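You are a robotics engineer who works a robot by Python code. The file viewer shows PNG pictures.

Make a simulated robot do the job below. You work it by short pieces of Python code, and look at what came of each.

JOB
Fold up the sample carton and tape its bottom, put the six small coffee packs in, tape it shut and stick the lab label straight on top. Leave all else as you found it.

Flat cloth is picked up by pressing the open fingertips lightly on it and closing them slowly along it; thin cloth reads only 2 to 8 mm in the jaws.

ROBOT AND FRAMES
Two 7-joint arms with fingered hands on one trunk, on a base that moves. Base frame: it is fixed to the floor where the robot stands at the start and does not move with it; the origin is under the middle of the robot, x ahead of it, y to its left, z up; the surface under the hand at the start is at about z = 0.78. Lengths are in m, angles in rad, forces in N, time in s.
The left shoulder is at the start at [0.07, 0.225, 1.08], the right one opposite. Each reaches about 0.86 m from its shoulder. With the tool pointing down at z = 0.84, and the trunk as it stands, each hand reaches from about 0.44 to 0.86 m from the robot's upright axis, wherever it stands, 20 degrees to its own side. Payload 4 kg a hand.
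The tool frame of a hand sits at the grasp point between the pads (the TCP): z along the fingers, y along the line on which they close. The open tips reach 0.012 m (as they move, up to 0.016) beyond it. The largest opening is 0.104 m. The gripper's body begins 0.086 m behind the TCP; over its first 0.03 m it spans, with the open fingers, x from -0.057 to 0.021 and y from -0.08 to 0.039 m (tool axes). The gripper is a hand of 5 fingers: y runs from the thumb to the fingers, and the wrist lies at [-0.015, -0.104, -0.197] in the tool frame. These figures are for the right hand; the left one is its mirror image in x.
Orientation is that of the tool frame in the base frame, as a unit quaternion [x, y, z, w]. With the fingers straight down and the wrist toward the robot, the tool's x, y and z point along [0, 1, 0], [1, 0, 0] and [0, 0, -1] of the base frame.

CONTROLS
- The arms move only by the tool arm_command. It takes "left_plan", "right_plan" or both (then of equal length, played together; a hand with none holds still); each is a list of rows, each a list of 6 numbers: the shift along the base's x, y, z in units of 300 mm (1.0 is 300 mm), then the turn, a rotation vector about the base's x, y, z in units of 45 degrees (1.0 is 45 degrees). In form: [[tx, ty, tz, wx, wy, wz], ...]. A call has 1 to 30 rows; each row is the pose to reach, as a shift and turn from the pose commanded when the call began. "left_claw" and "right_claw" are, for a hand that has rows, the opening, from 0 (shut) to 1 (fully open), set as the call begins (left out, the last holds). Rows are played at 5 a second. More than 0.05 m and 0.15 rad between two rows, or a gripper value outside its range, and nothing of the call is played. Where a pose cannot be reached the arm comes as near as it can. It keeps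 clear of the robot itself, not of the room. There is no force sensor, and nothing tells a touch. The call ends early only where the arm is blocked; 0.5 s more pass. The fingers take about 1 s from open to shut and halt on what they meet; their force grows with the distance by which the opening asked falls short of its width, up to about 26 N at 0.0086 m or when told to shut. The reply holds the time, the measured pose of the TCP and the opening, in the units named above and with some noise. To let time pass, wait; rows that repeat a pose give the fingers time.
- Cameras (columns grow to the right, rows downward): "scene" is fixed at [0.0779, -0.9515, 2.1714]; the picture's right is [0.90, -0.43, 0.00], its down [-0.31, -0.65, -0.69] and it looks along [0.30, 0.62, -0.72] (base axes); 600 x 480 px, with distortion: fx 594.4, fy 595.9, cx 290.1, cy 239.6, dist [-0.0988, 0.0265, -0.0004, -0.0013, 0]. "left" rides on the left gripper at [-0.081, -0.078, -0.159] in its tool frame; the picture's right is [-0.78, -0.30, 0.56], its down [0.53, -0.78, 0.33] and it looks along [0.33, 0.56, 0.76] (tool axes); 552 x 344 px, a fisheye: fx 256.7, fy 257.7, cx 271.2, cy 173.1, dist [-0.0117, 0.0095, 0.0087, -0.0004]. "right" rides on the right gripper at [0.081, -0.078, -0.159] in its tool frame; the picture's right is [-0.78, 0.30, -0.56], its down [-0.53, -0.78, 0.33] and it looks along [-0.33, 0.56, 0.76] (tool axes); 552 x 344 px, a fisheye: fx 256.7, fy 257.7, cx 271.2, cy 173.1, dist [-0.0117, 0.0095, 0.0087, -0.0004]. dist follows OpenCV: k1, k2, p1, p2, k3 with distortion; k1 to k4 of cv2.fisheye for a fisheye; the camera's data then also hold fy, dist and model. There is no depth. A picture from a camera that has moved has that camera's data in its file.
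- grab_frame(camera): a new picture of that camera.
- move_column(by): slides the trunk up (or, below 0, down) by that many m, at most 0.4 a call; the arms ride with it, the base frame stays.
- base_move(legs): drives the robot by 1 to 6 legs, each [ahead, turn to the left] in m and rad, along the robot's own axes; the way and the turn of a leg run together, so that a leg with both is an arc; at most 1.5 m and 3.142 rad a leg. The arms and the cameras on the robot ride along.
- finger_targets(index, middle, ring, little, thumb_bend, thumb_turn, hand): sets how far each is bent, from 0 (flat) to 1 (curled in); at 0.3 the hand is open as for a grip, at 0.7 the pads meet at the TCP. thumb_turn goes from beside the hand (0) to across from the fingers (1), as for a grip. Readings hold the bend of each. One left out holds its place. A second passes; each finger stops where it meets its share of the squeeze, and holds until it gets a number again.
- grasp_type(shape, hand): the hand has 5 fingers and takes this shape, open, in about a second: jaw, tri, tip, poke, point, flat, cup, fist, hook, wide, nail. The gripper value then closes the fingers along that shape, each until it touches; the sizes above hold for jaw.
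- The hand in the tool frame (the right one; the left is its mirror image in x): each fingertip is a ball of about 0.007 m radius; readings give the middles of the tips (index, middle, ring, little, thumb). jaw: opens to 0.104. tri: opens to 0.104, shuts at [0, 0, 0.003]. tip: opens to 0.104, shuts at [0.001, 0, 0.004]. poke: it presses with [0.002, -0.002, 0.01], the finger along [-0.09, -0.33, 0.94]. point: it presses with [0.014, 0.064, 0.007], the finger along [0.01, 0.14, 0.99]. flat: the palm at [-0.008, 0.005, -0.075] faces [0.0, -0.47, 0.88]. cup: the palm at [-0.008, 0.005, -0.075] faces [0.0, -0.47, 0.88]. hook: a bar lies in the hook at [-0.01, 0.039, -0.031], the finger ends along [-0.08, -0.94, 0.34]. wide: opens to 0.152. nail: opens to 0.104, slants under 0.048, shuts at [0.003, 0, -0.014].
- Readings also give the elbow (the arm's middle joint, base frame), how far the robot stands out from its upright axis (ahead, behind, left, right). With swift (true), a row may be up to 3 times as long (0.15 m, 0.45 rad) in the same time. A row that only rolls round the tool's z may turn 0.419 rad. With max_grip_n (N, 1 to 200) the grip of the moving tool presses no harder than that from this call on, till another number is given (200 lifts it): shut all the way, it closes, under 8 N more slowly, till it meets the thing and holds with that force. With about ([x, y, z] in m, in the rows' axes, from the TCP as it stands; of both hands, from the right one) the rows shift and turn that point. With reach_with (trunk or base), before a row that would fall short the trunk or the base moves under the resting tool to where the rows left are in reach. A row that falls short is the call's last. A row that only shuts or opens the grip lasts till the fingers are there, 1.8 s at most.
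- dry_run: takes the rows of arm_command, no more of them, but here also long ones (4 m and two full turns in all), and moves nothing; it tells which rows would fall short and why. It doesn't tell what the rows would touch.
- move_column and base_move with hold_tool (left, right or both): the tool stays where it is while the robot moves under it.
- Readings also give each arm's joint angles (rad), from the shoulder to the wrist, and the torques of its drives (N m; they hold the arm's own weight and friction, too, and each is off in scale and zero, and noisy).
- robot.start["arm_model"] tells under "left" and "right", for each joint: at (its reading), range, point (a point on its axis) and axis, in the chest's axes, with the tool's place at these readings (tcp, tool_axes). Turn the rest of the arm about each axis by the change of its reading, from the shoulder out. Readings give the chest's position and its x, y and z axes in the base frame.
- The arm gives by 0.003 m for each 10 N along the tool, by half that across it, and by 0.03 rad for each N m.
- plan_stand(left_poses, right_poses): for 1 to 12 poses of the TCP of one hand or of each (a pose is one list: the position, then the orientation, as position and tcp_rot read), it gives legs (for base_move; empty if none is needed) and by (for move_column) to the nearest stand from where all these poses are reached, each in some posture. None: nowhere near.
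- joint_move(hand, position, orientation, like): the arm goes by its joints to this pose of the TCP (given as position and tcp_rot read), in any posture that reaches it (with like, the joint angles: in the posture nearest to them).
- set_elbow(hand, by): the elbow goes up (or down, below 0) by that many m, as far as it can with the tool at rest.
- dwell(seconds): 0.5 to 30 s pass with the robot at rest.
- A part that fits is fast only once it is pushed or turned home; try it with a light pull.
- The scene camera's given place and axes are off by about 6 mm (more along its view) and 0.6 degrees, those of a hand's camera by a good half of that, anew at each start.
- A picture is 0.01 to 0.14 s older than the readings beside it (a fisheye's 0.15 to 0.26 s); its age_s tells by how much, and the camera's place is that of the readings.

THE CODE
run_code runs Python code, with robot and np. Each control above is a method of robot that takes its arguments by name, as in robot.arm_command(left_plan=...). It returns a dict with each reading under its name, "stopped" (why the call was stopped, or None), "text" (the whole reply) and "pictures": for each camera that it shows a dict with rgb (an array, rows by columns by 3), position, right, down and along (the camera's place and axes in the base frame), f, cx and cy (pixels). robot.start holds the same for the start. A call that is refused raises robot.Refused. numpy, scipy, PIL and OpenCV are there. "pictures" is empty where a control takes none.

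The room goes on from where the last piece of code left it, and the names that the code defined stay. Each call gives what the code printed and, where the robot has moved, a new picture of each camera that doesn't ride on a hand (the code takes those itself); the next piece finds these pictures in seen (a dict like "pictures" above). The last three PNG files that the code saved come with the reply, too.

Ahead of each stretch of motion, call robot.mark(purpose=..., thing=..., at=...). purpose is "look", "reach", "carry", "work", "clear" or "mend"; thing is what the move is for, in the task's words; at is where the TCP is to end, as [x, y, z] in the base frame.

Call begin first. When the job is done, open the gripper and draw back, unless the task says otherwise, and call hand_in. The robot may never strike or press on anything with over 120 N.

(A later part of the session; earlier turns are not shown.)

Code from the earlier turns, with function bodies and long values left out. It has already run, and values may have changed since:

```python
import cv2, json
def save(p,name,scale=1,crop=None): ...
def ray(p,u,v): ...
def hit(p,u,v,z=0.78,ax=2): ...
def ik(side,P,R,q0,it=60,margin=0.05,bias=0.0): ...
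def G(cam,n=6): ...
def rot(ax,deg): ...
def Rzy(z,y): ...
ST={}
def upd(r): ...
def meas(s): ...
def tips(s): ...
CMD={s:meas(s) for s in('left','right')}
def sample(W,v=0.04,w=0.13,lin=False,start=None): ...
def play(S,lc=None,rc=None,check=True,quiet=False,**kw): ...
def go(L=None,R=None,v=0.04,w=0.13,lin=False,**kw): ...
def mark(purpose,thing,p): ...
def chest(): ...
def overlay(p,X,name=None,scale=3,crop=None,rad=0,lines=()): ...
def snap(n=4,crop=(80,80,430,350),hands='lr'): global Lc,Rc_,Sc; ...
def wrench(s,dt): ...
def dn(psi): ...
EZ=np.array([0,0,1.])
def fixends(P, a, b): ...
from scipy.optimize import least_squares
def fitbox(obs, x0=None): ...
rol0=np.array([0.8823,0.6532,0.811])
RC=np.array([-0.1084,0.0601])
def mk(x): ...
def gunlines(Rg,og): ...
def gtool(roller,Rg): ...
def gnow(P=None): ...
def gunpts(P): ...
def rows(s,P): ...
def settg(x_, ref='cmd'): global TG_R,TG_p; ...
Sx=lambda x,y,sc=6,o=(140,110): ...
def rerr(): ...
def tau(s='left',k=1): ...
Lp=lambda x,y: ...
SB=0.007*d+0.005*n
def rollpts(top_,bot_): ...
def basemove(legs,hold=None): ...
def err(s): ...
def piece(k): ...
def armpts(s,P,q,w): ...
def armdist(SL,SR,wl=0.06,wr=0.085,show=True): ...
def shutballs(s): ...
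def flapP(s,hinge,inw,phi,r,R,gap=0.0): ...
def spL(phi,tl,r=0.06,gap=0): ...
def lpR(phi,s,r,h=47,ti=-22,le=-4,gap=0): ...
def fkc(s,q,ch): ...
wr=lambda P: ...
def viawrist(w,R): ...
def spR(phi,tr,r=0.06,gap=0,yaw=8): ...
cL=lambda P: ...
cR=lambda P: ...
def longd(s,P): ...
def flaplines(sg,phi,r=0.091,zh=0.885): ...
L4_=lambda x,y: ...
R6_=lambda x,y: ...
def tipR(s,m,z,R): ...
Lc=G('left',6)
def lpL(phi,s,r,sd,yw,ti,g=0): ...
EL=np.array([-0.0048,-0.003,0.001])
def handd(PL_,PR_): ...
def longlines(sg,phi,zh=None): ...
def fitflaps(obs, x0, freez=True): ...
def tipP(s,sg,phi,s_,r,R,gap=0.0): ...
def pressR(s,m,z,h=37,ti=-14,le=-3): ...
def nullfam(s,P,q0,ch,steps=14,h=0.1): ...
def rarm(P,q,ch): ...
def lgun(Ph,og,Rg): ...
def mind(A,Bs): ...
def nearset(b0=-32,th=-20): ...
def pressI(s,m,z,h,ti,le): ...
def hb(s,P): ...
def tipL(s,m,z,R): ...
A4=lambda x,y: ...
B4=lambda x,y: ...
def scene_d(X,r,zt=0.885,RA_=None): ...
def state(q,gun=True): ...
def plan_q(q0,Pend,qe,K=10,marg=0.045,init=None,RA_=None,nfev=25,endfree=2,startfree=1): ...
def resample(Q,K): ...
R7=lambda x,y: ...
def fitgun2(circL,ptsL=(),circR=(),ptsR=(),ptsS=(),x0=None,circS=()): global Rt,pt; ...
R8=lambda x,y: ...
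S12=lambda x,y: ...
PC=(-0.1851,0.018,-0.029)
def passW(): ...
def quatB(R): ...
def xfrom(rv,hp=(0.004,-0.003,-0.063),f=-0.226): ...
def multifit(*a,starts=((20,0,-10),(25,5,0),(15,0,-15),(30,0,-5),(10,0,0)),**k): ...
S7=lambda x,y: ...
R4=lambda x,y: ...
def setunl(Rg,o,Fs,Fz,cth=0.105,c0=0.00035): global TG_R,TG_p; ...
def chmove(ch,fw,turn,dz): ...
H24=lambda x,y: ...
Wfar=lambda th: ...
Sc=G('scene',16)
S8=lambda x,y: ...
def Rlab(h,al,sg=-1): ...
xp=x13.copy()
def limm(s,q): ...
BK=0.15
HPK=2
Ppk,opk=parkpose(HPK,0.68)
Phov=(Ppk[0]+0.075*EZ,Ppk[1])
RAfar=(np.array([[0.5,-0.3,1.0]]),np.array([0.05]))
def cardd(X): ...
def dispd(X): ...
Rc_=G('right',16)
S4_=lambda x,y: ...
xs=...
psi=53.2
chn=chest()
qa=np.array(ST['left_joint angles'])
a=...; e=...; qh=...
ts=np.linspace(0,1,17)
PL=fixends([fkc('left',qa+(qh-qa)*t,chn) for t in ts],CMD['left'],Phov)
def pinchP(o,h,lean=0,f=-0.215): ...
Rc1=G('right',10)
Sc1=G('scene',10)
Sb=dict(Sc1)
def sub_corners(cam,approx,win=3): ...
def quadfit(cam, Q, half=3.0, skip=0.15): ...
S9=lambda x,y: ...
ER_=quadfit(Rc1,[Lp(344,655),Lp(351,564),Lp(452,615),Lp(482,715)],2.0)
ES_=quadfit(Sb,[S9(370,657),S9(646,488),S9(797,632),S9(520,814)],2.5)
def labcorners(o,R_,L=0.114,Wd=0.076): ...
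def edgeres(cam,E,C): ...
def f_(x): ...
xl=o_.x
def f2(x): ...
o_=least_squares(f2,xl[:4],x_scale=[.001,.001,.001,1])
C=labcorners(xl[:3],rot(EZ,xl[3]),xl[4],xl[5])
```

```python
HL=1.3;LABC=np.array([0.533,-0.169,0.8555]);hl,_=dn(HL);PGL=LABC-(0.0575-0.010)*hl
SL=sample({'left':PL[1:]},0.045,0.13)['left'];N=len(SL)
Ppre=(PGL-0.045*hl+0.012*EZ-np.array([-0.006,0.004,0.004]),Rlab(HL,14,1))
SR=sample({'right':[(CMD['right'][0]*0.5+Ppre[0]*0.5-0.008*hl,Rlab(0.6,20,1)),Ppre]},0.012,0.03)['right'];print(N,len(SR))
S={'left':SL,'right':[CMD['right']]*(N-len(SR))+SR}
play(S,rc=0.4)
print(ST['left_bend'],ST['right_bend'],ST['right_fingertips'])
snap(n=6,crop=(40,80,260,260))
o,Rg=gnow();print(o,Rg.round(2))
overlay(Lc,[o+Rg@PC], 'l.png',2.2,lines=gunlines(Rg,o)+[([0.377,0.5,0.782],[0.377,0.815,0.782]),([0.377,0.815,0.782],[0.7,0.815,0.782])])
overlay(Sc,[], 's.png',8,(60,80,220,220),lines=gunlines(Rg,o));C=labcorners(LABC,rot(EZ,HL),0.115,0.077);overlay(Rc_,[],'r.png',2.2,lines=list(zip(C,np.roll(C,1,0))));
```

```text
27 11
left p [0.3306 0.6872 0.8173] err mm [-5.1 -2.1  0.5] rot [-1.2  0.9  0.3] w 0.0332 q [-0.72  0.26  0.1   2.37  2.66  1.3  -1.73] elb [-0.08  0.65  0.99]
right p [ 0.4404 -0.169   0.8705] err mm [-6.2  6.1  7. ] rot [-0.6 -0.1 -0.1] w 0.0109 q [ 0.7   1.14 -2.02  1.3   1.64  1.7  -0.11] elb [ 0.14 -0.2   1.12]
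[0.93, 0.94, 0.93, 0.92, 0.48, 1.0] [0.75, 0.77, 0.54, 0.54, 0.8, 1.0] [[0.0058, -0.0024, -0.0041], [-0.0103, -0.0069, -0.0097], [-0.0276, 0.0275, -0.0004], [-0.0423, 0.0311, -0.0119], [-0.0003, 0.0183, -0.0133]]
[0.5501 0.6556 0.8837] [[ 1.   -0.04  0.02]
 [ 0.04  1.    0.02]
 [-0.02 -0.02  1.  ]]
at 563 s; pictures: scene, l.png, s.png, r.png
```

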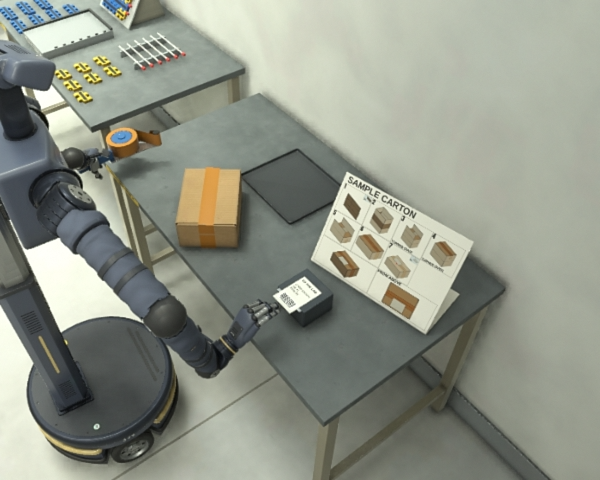

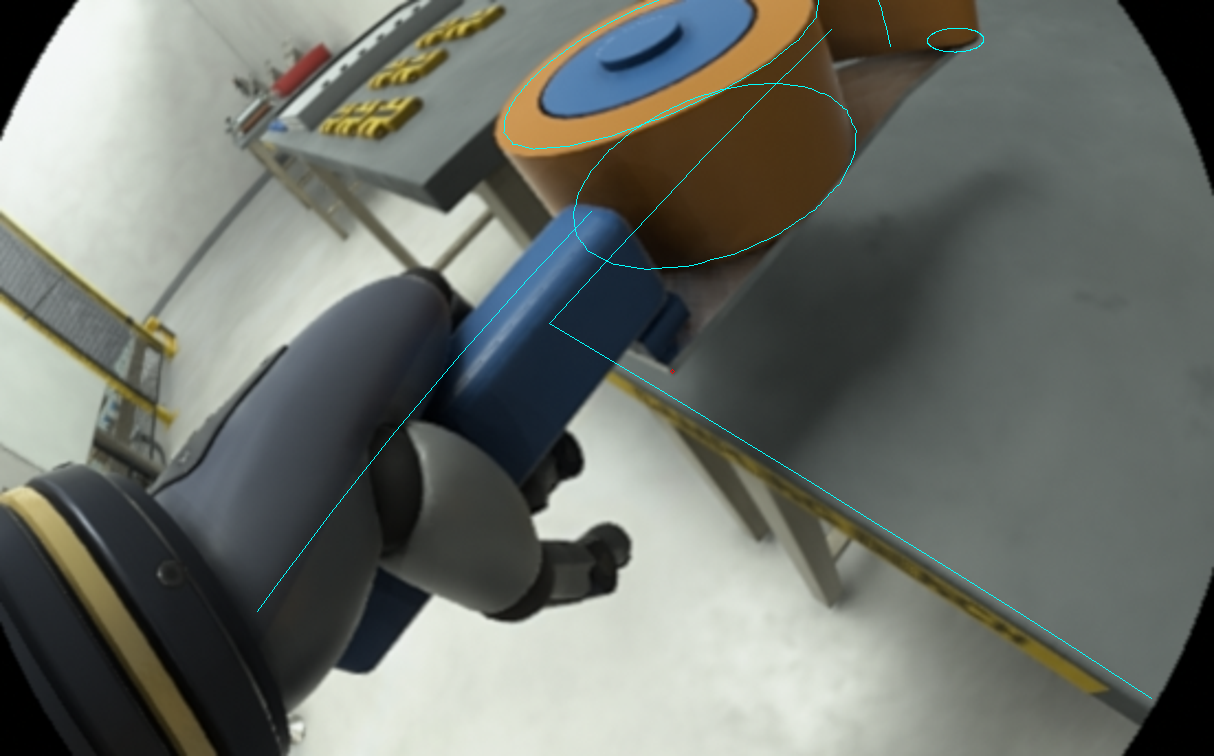

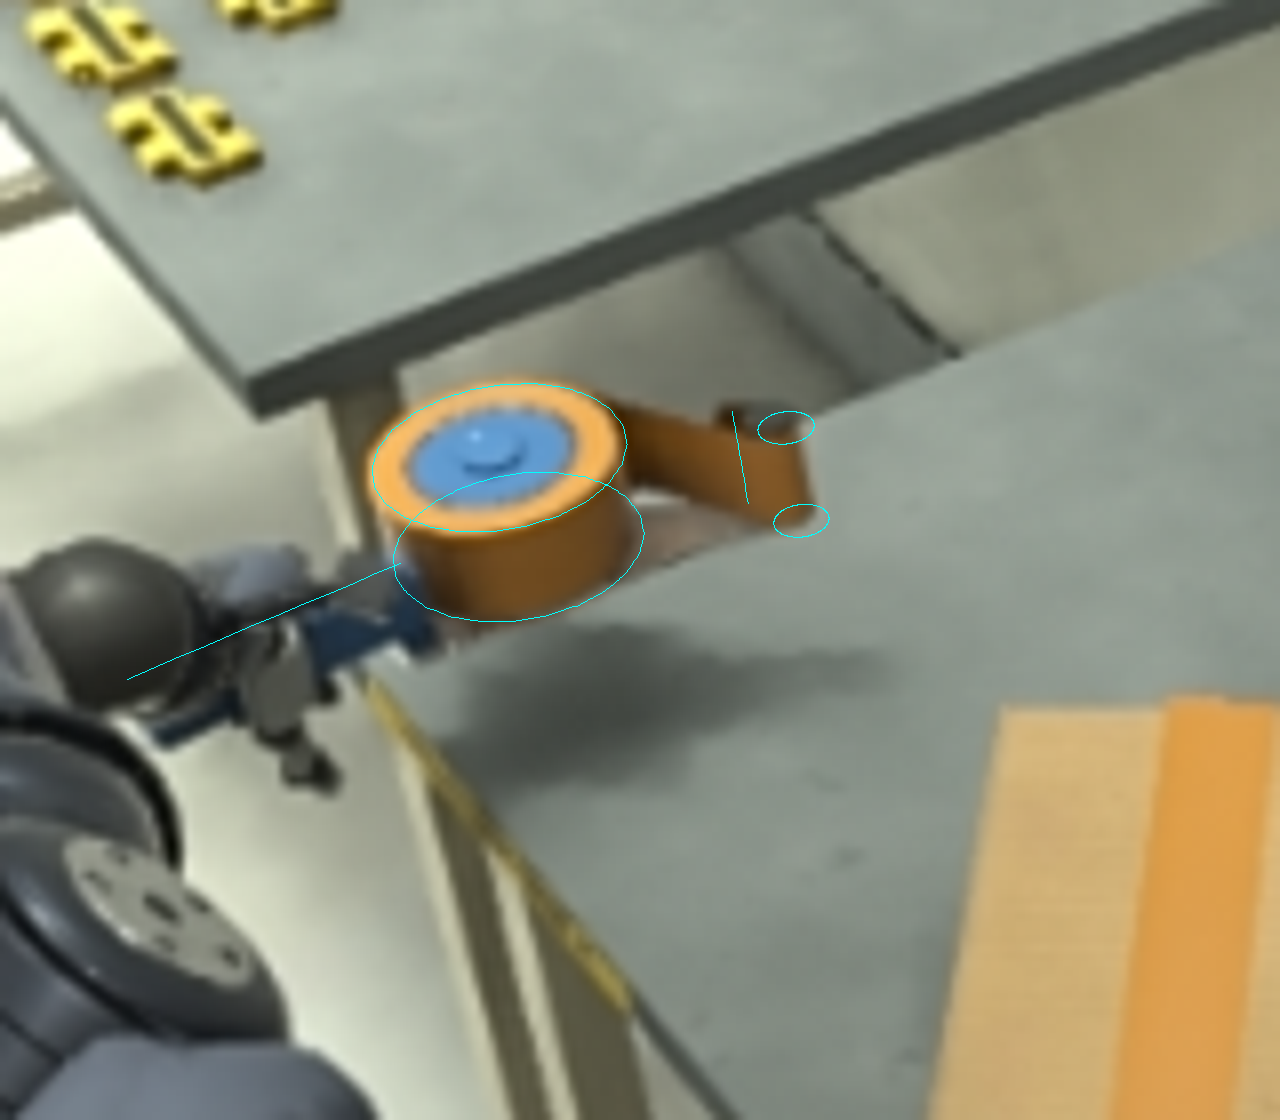

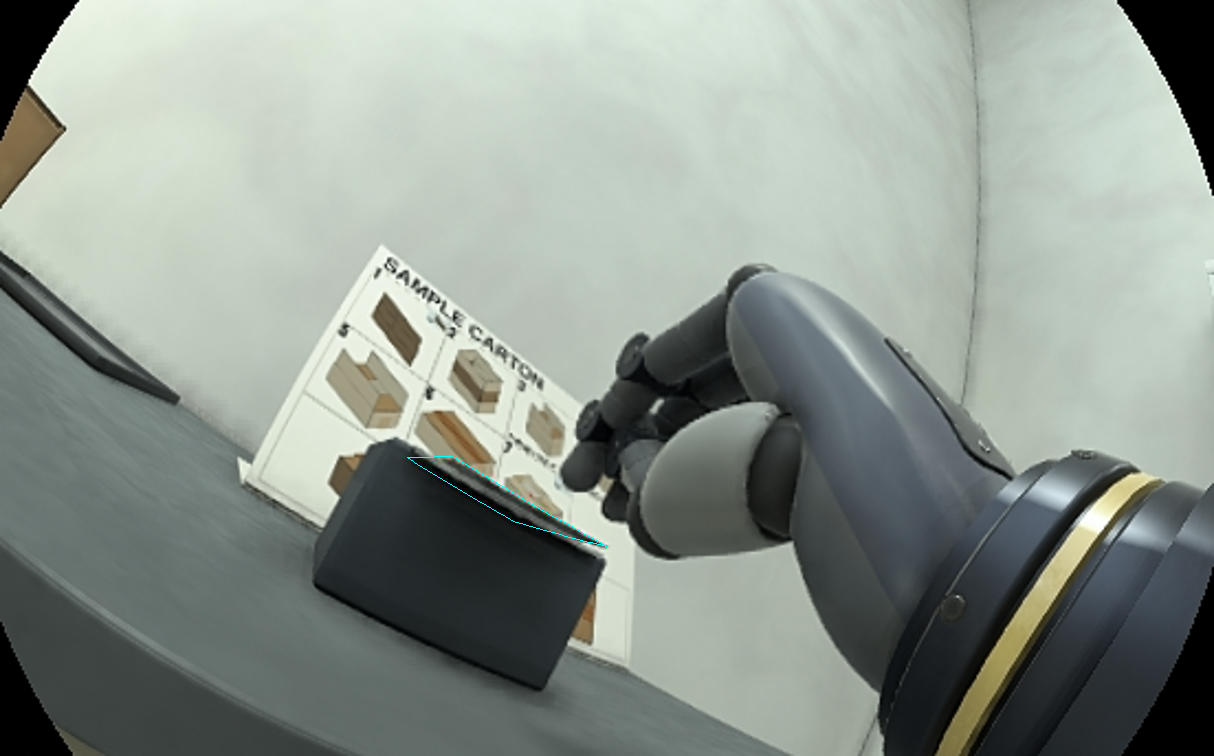

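```python
S8=lambda x,y:Sx(x,y,8,(60,80))
cL_=rollpts([(496,134),(516,156),(598,147),(688,111),(762,61),(812,8),(543,68),(598,24),(645,2)],[(690,268),(757,250),(815,209),(853,155)])
oo=fitgun2(cL_,[(PC,Lp(671,372),1)],ptsS=[((0,0,0.026),S8(775,412),0.6)],circS=[((RC,0.055,0.026),[S8(*p) for p in [(368,470),(420,400),(510,378),(600,398),(626,450),(570,515),(480,537),(400,518)]])],x0=xp);x14=oo.x.copy()
Rg,og=mk(x14);print(og,Rg.round(3),'edge',hit(Lc,*Lp(1145,697),0.782),hit(Lc,*Lp(620,368),0.782),hit(Lc,*Lp(900,535),0.782))
mark('mend','right hand: unhook thumb and fingers',meas('right')[0])
upd(robot.finger_targets(index=0.35,middle=0.35,thumb_bend=0.9,hand='right'));print(ST['right_bend'],ST['right_fingertips'])
Rc_=G('right',4);save(Rc_,'r.png',2.2)
```

```text
[-0.2141  0.0833 -0.021 ] [  6.5  11.2 -30.7] rms mm 1.26 roller [0.2941 0.2093 0.8858] lean -90.5 axis [0.007 0.013 1.   ]
[0.5486 0.6554 0.8858] [[ 0.999 -0.037 -0.006]
 [ 0.037  0.999  0.014]
 [ 0.006 -0.014  1.   ]] edge [0.3762 0.5021 0.782 ] [0.376 0.752 0.782] [0.3778 0.6041 0.782 ]
[0.73, 0.76, 0.54, 0.54, 0.88, 1.0] [[0.006, 0.0003, -0.0016], [-0.0096, -0.0049, -0.008], [-0.0276, 0.0275, -0.0004], [-0.0423, 0.0311, -0.0119], [0.0003, 0.0228, -0.0126]]
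at 564 s; pictures: scene, r.png
```

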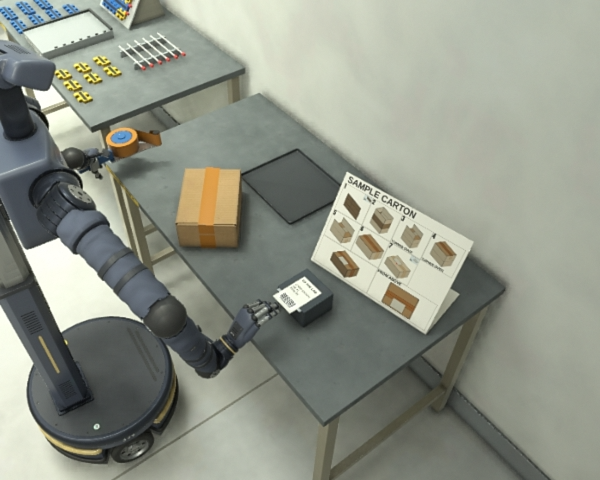

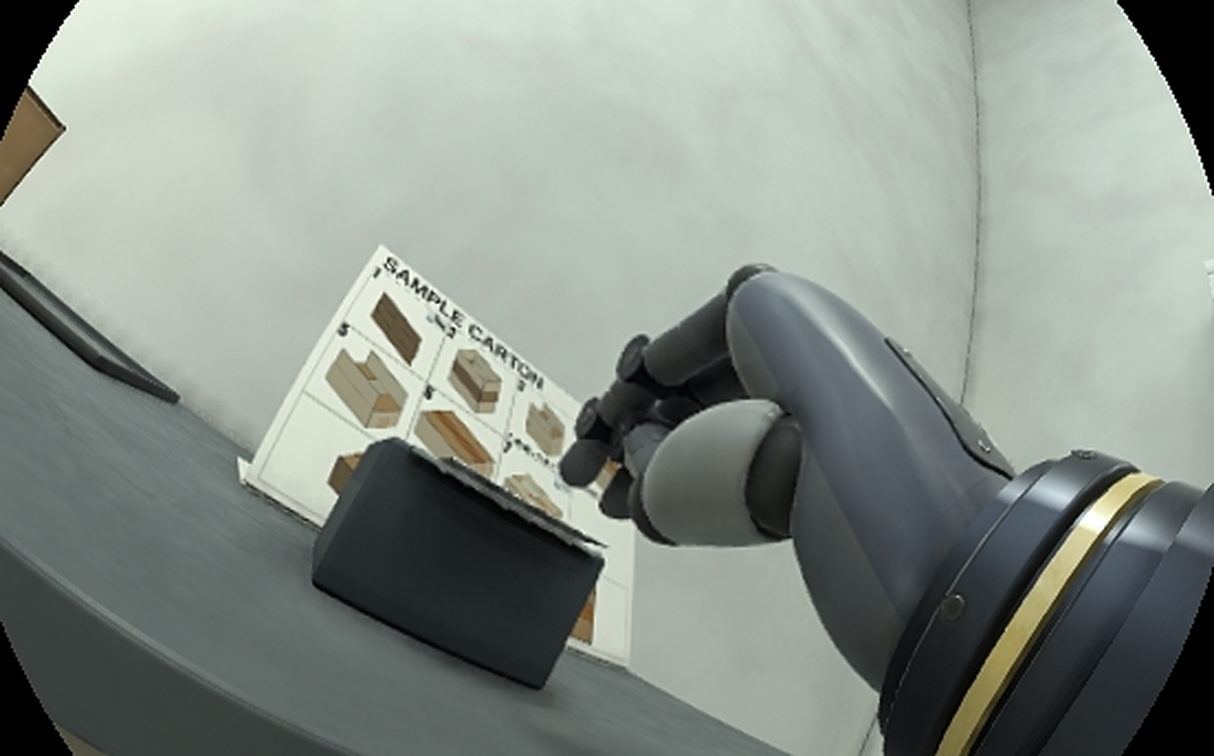

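```python
Rc_=G('right',12);im=Rc_['rgb'].astype(float);Rb_=dict(Rc_);Rb_['rgb']=np.clip((im/255)**0.6*255*1.15,0,255).astype(np.uint8)
overlay(Rb_,tips('right'),'r.png',10,(240,130,370,270),rad=0.007)
Sc=G('scene',12);overlay(Sc,[],'s.png',20,(232,285,292,335));print(ST['text'][700:1500])
```

```text
t_fingertips: [[0.006, 0.0003, -0.0016], [-0.0096, -0.0049, -0.008], [-0.0276, 0.0275, -0.0004], [-0.0423, 0.0311, -0.0119], [0.0003, 0.0228, -0.0126]]
right_joint angles: [0.703, 1.136, -2.026, 1.302, 1.641, 1.696, -0.106]
right_joint torques: [7.86, 10.16, 3.53, -1.83, 0.14, 1.1, 0.2]
right_elbow: [0.1809, -0.1677, 1.1166]
trunk travel left (down, up): [-0.733, 0.207]
robot x, y, heading: [-0.0493, 0.3266, 0.116]
stands out: [0.482, 0.27, 0.427, 0.585]
chest position: [-0.0457, 0.3261, 1.2383]
chest axes: [[0.9934, 0.115, -0.0004], [-0.115, 0.9934, -0.0003], [0.0003, 0.0003, 1.0]]
at 564 s; pictures: r.png, s.png
```

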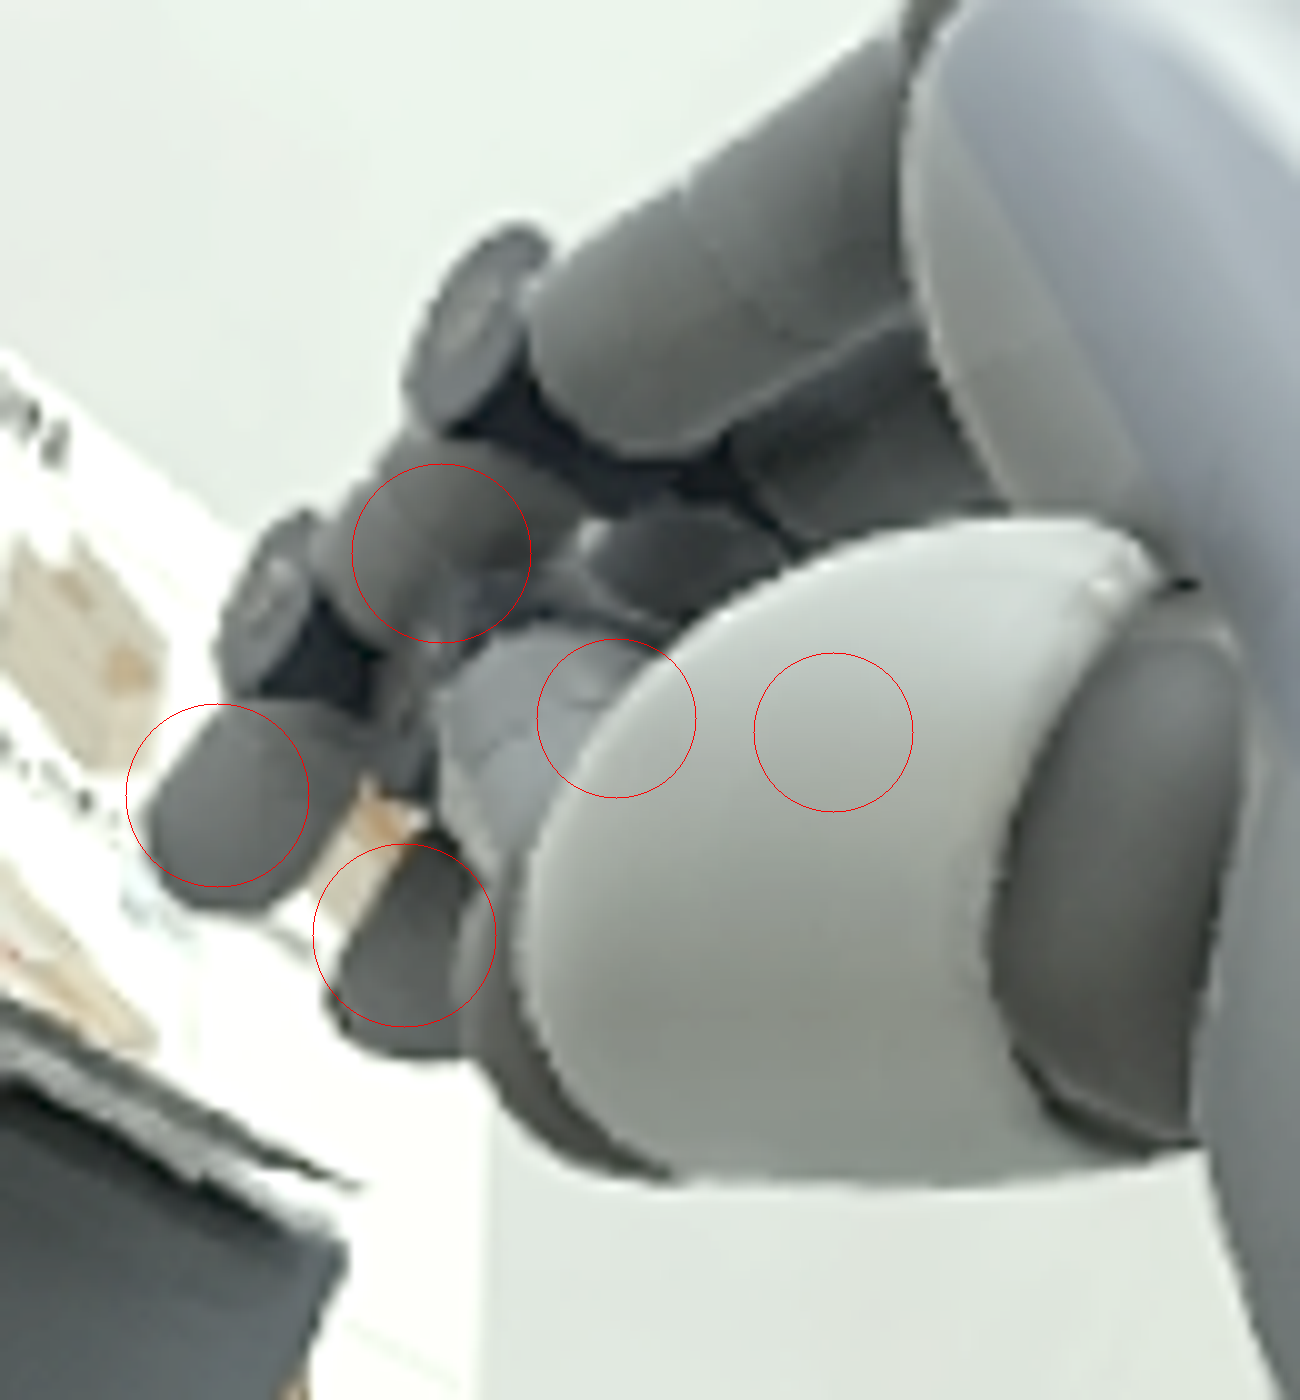

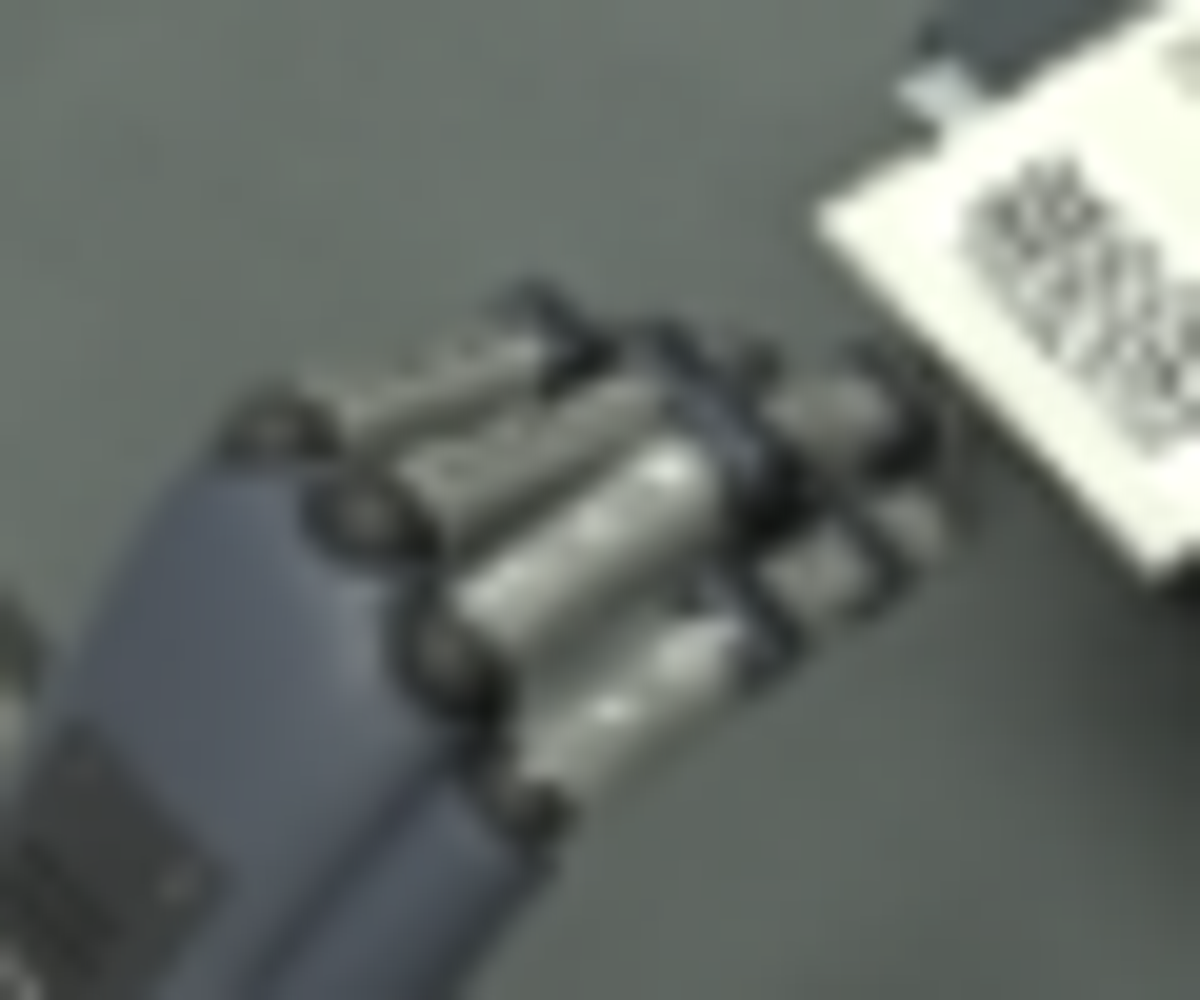

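```python
upd(robot.finger_targets(index=0.1,middle=0.85,thumb_bend=0.2,hand='right'));print(ST['right_bend'],ST['right_fingertips'])
Rc_=G('right',4);save(Rc_,'r.png',2.2)
```

```text
[0.73, 0.8, 0.54, 0.54, 0.85, 1.0] [[0.0071, 0.0, 0.0002], [-0.0091, -0.0085, -0.016], [-0.0276, 0.0275, -0.0004], [-0.0423, 0.0311, -0.0119], [-0.0013, 0.0201, -0.0111]]
at 565 s; pictures: scene, r.png
```

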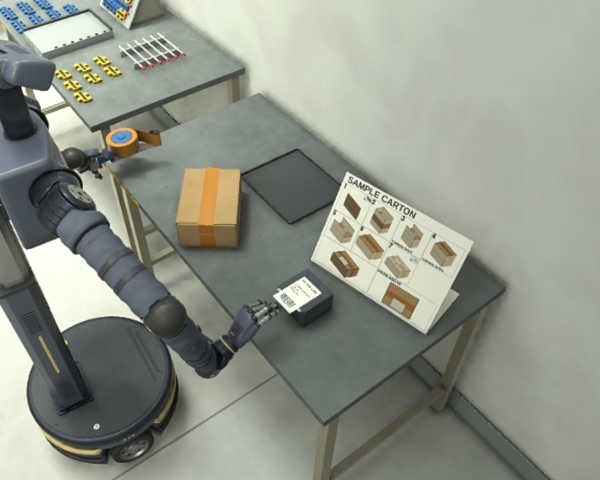

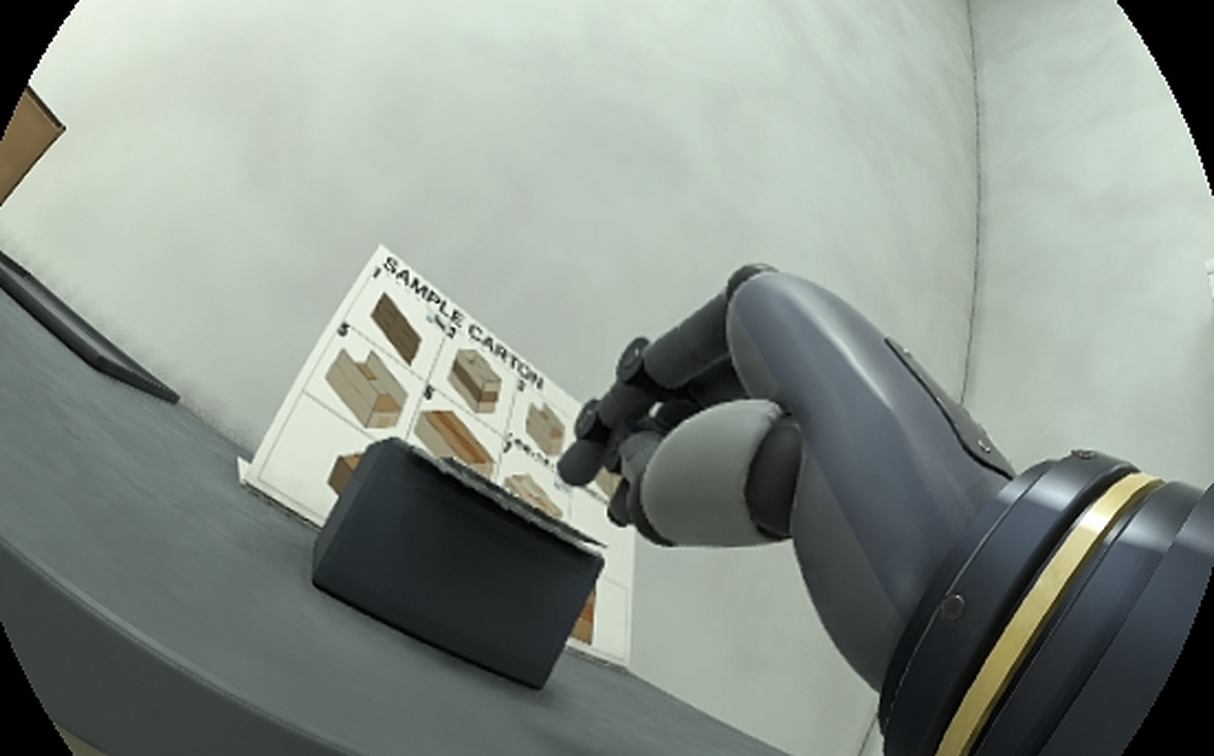

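```python
settg(x14)
FO=np.array([[-0.006,0.059,0.003,0.008],[-0.009,0.064,-0.02,0.010],[-0.012,0.055,-0.045,0.011],[0.011,0.059,0.004,0.008],[0.0,-0.06,0.002,0.008],[0,-0.06,-0.03,0.010],[-0.008,0.03,-0.015,0.01],[-0.012,0.035,-0.04,0.011]])
for h in (2,10,16):
    for u_ in (0.54,0.548):
        Rg=rot(EZ,h);o=np.array([u_,0.66,0.811]);P=gtool(o,Rg);X=P[0]+EL+FO[:,:3]@P[1].T
        dd=np.linalg.norm(np.maximum(np.c_[0.377-X[:,0],X[:,2]-0.782],0),axis=1)-FO[:,3]
        print(h,u_,P[0].round(3),'clear',dd.round(3),'com u',(o+Rg@[-0.135,0.047,0])[0].round(3))
        print('    ',robot.dry_run(left_plan=rows('left',[(P[0]+0.02*EZ,P[1]),P,pinchP(o,h,15),pinchP((o+rol0)/2,10,15),pinchP(rol0,9.6,15)]))['text'].split('\n')[0][:200])
```

```text
2 0.54 [0.327 0.695 0.744] clear [0.014 0.012 0.024 0.028 0.075 0.08  0.028 0.028] com u 0.403
     every row is in reach
2 0.548 [0.335 0.695 0.744] clear [0.006 0.004 0.017 0.02  0.067 0.072 0.02  0.02 ] com u 0.411
     every row is in reach
10 0.54 [0.324 0.665 0.744] clear [0.024 0.022 0.031 0.039 0.07  0.075 0.033 0.034] com u 0.399
     every row is in reach
10 0.548 [0.332 0.665 0.744] clear [0.016 0.014 0.024 0.031 0.062 0.067 0.025 0.026] com u 0.407
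     every row is in reach
16 0.54 [0.325 0.643 0.744] clear [0.029 0.027 0.034 0.044 0.064 0.068 0.035 0.035] com u 0.397
     every row is in reach
16 0.548 [0.333 0.643 0.744] clear [0.021 0.019 0.027 0.036 0.056 0.06  0.027 0.028] com u 0.405
     every row is in reach
at 565 s; pictures: scene
```

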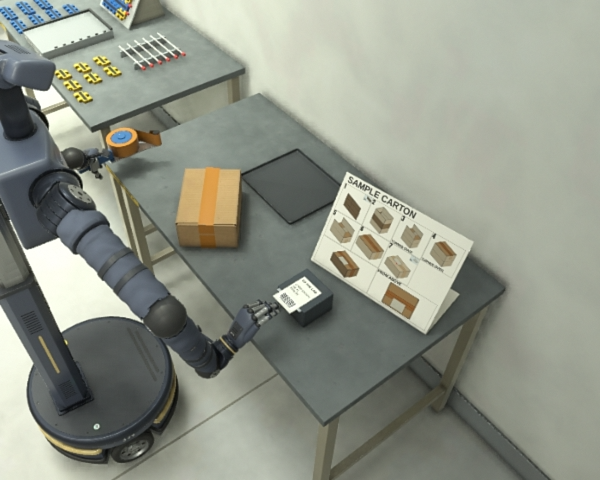

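```python
HPK=9;OPK=np.array([0.553,0.668,0.811]);Ppk=gtool(OPK,rot(EZ,HPK))
mark('carry','tape gun, onto the table',Ppk[0])
go(L=[(Ppk[0]+0.03*EZ,Ppk[1]),(Ppk[0]+0.007*EZ,Ppk[1])],R=[CMD['right']]*2,v=[0.016,0.008],w=0.05,rc=1.0)
print(ST['right_bend'],ST['right_fingertips']);tq0=tau();eL0=rerr()
snap(n=6,crop=(40,80,260,260))
Rg=rot(EZ,HPK)
overlay(Lc,[OPK+Rg@PC], 'l.png',2.2,lines=gunlines(Rg,OPK)+[([0.377,0.5,0.782],[0.377,0.815,0.782])])
overlay(Sc,[], 's.png',12,(80,110,190,200),lines=gunlines(Rg,OPK));
```

```text
left p [0.3347 0.676  0.7533] err mm [-2.3 -1.   2.5] rot [-1.  -0.2 -0.1] w 0.0332 q [-0.64  0.2  -0.01  2.15  2.48  1.26 -1.54] elb [-0.06  0.62  0.96]
right p [ 0.4405 -0.1695  0.8704] err mm [-6.   5.6  6.9] rot [-0.7 -0.  -0.3] w 0.0958 q [ 0.71  1.14 -2.03  1.31  1.64  1.69 -0.11] elb [ 0.14 -0.2   1.12]
[0.31, 0.3, 0.3, 0.31, 0.34, 0.98] [[0.0055, 0.0593, 0.003], [-0.0116, 0.0588, 0.0032], [-0.0271, 0.059, 0.0001], [-0.0428, 0.0562, -0.018], [-0.0004, -0.0583, 0.0015]]
at 568 s; pictures: scene, r.png, l.png, s.png
```

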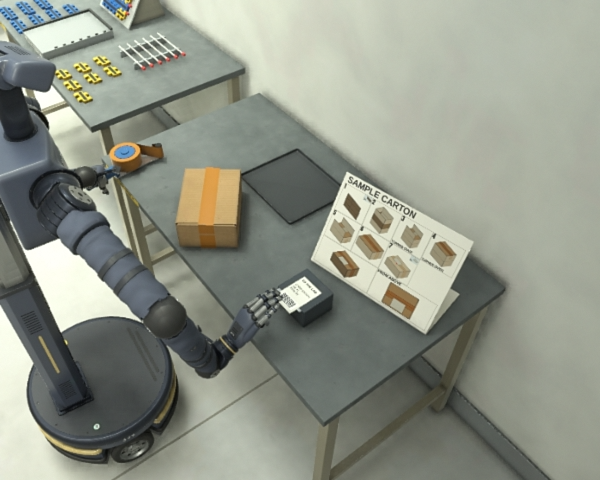

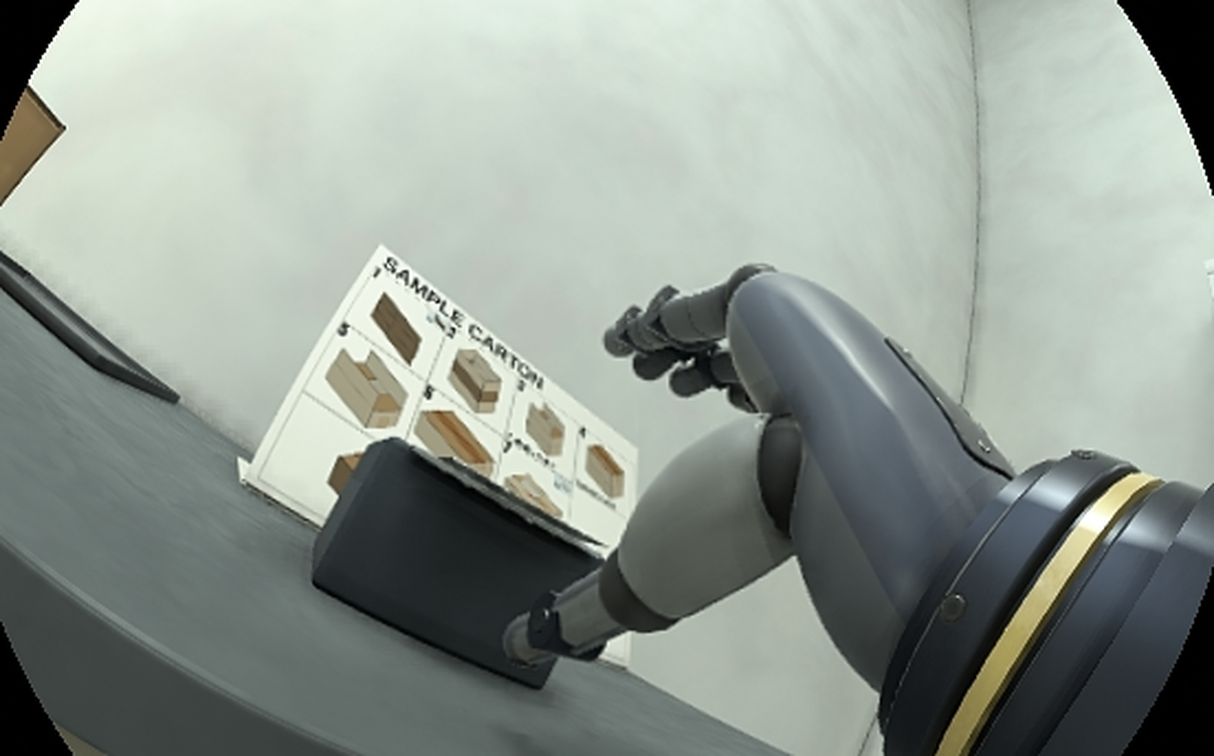

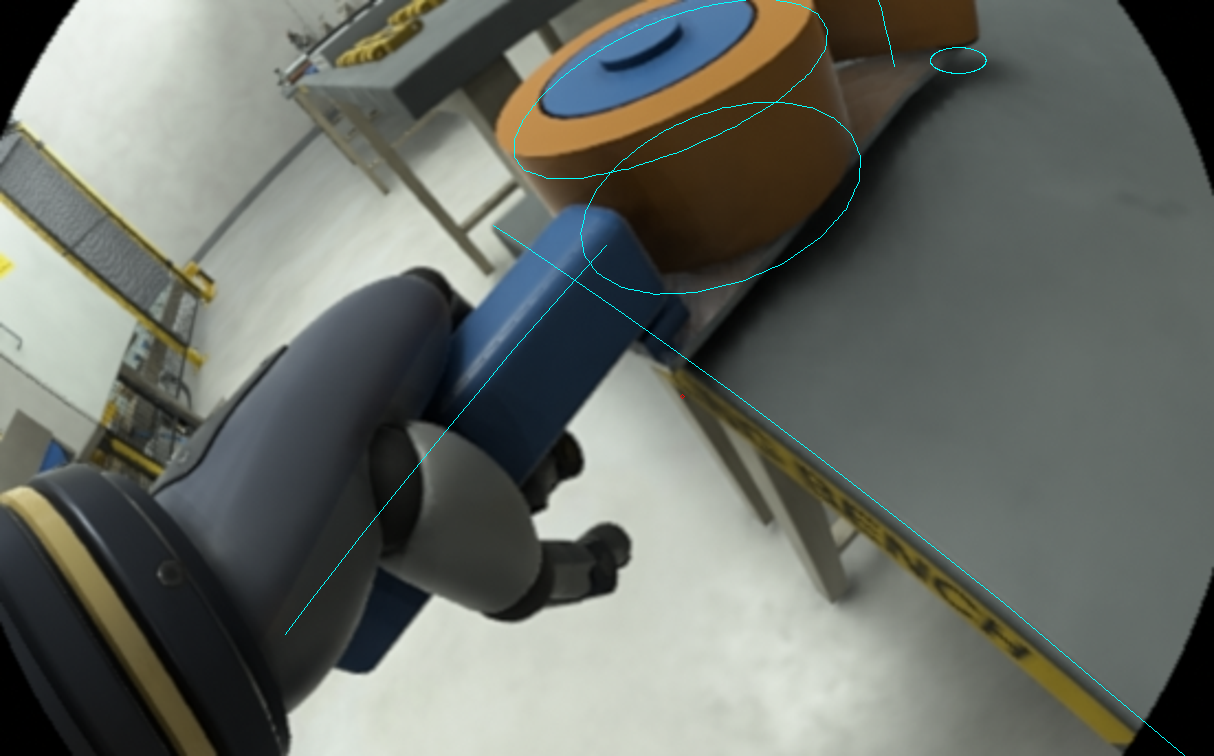

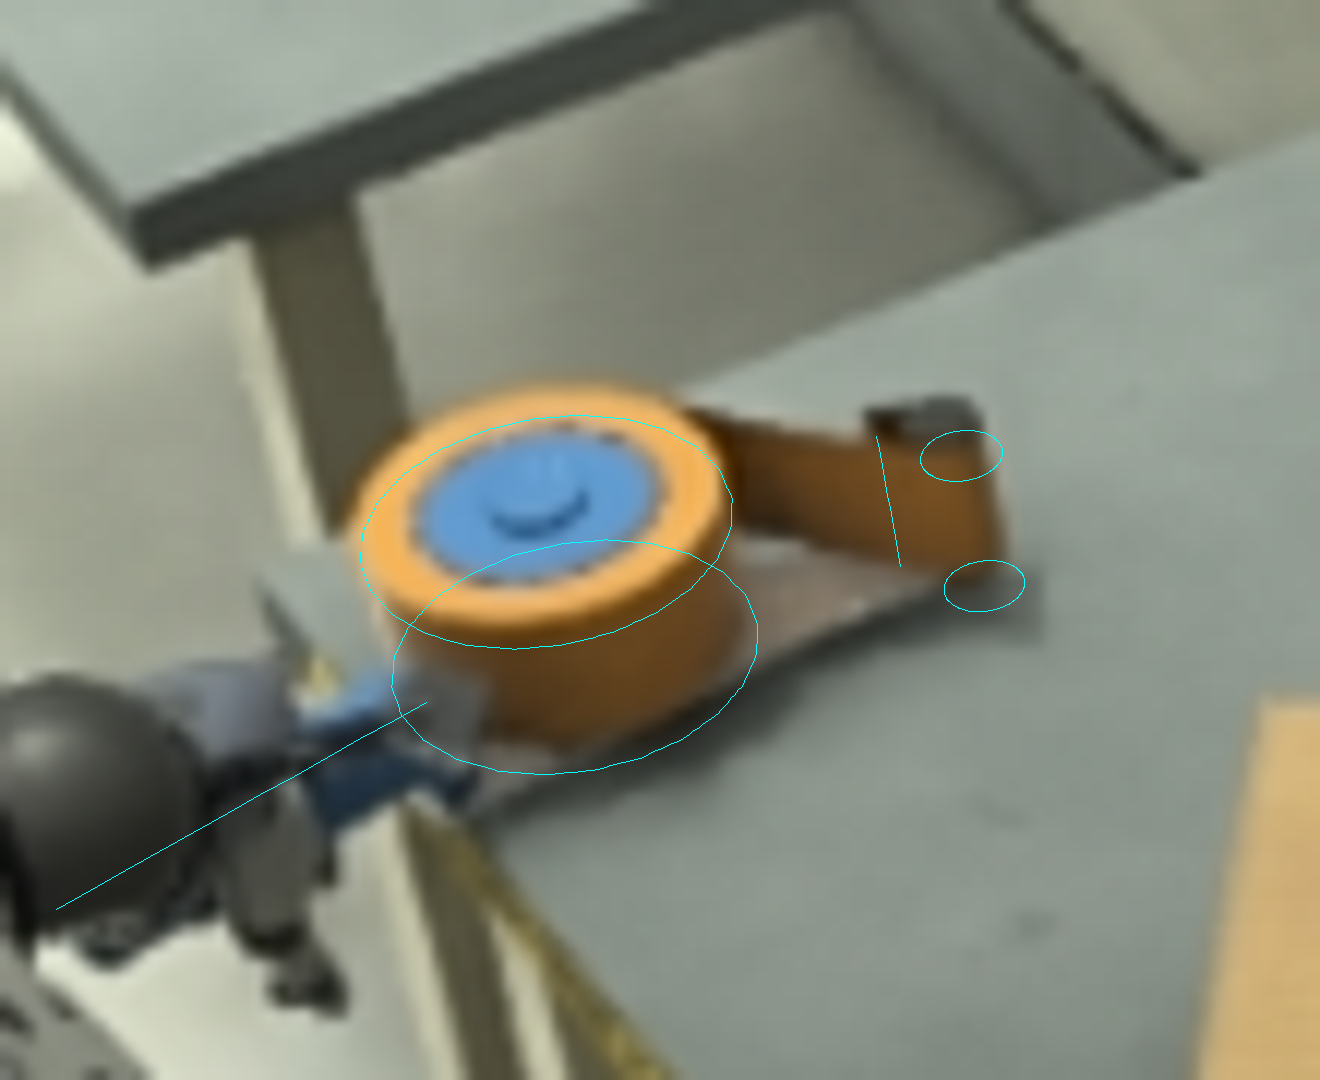

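```python
P_=(Ppk[0]-0.0005*EZ,Ppk[1])
go(L=[P_],v=0.004)
print(wrench('left',tau()-tq0),rerr()-eL0)
go(L=[P_,(P_[0]+0.001*EZ,P_[1]),(P_[0]+0.002*EZ,P_[1]),(P_[0]+0.003*EZ,P_[1]),(P_[0]+0.004*EZ,P_[1])],v=0.002,lin=True,lc=0.95)
print(ST['left_bend'],ST['left_fingertips'])
snap(n=6,crop=(40,80,260,260))
overlay(Lc,[OPK+Rg@PC], 'l.png',2.2,lines=gunlines(Rg,OPK)+[([0.377,0.5,0.782],[0.377,0.815,0.782])])
overlay(Sc,[], 's.png',12,(80,110,190,200),lines=gunlines(Rg,OPK));
```

```text
left p [0.3345 0.6762 0.7454] err mm [-2.5 -0.9  2.1] rot [-1.  -0.3 -0.1] w 0.0332 q [-0.64  0.23 -0.04  2.13  2.48  1.26 -1.49] elb [-0.06  0.63  0.97]
[ 0.5879  0.513  -3.5026] [ 0.076  -0.1419  0.0003]
left p [0.3347 0.6751 0.7502] err mm [-2.3 -1.9  2.9] rot [-1.  -0.2 -0.1] w 0.0949 q [-0.64  0.23 -0.04  2.14  2.48  1.28 -1.5 ] elb [-0.06  0.64  0.97]
[0.32, 0.32, 0.32, 0.32, 0.35, 0.98] [[-0.005, 0.0559, 0.0045], [0.0102, 0.0558, 0.0041], [0.0268, 0.0576, 0.0], [0.0433, 0.0558, -0.0182], [-0.0045, -0.0567, 0.0011]]
at 574 s; pictures: scene, r.png, l.png, s.png
```

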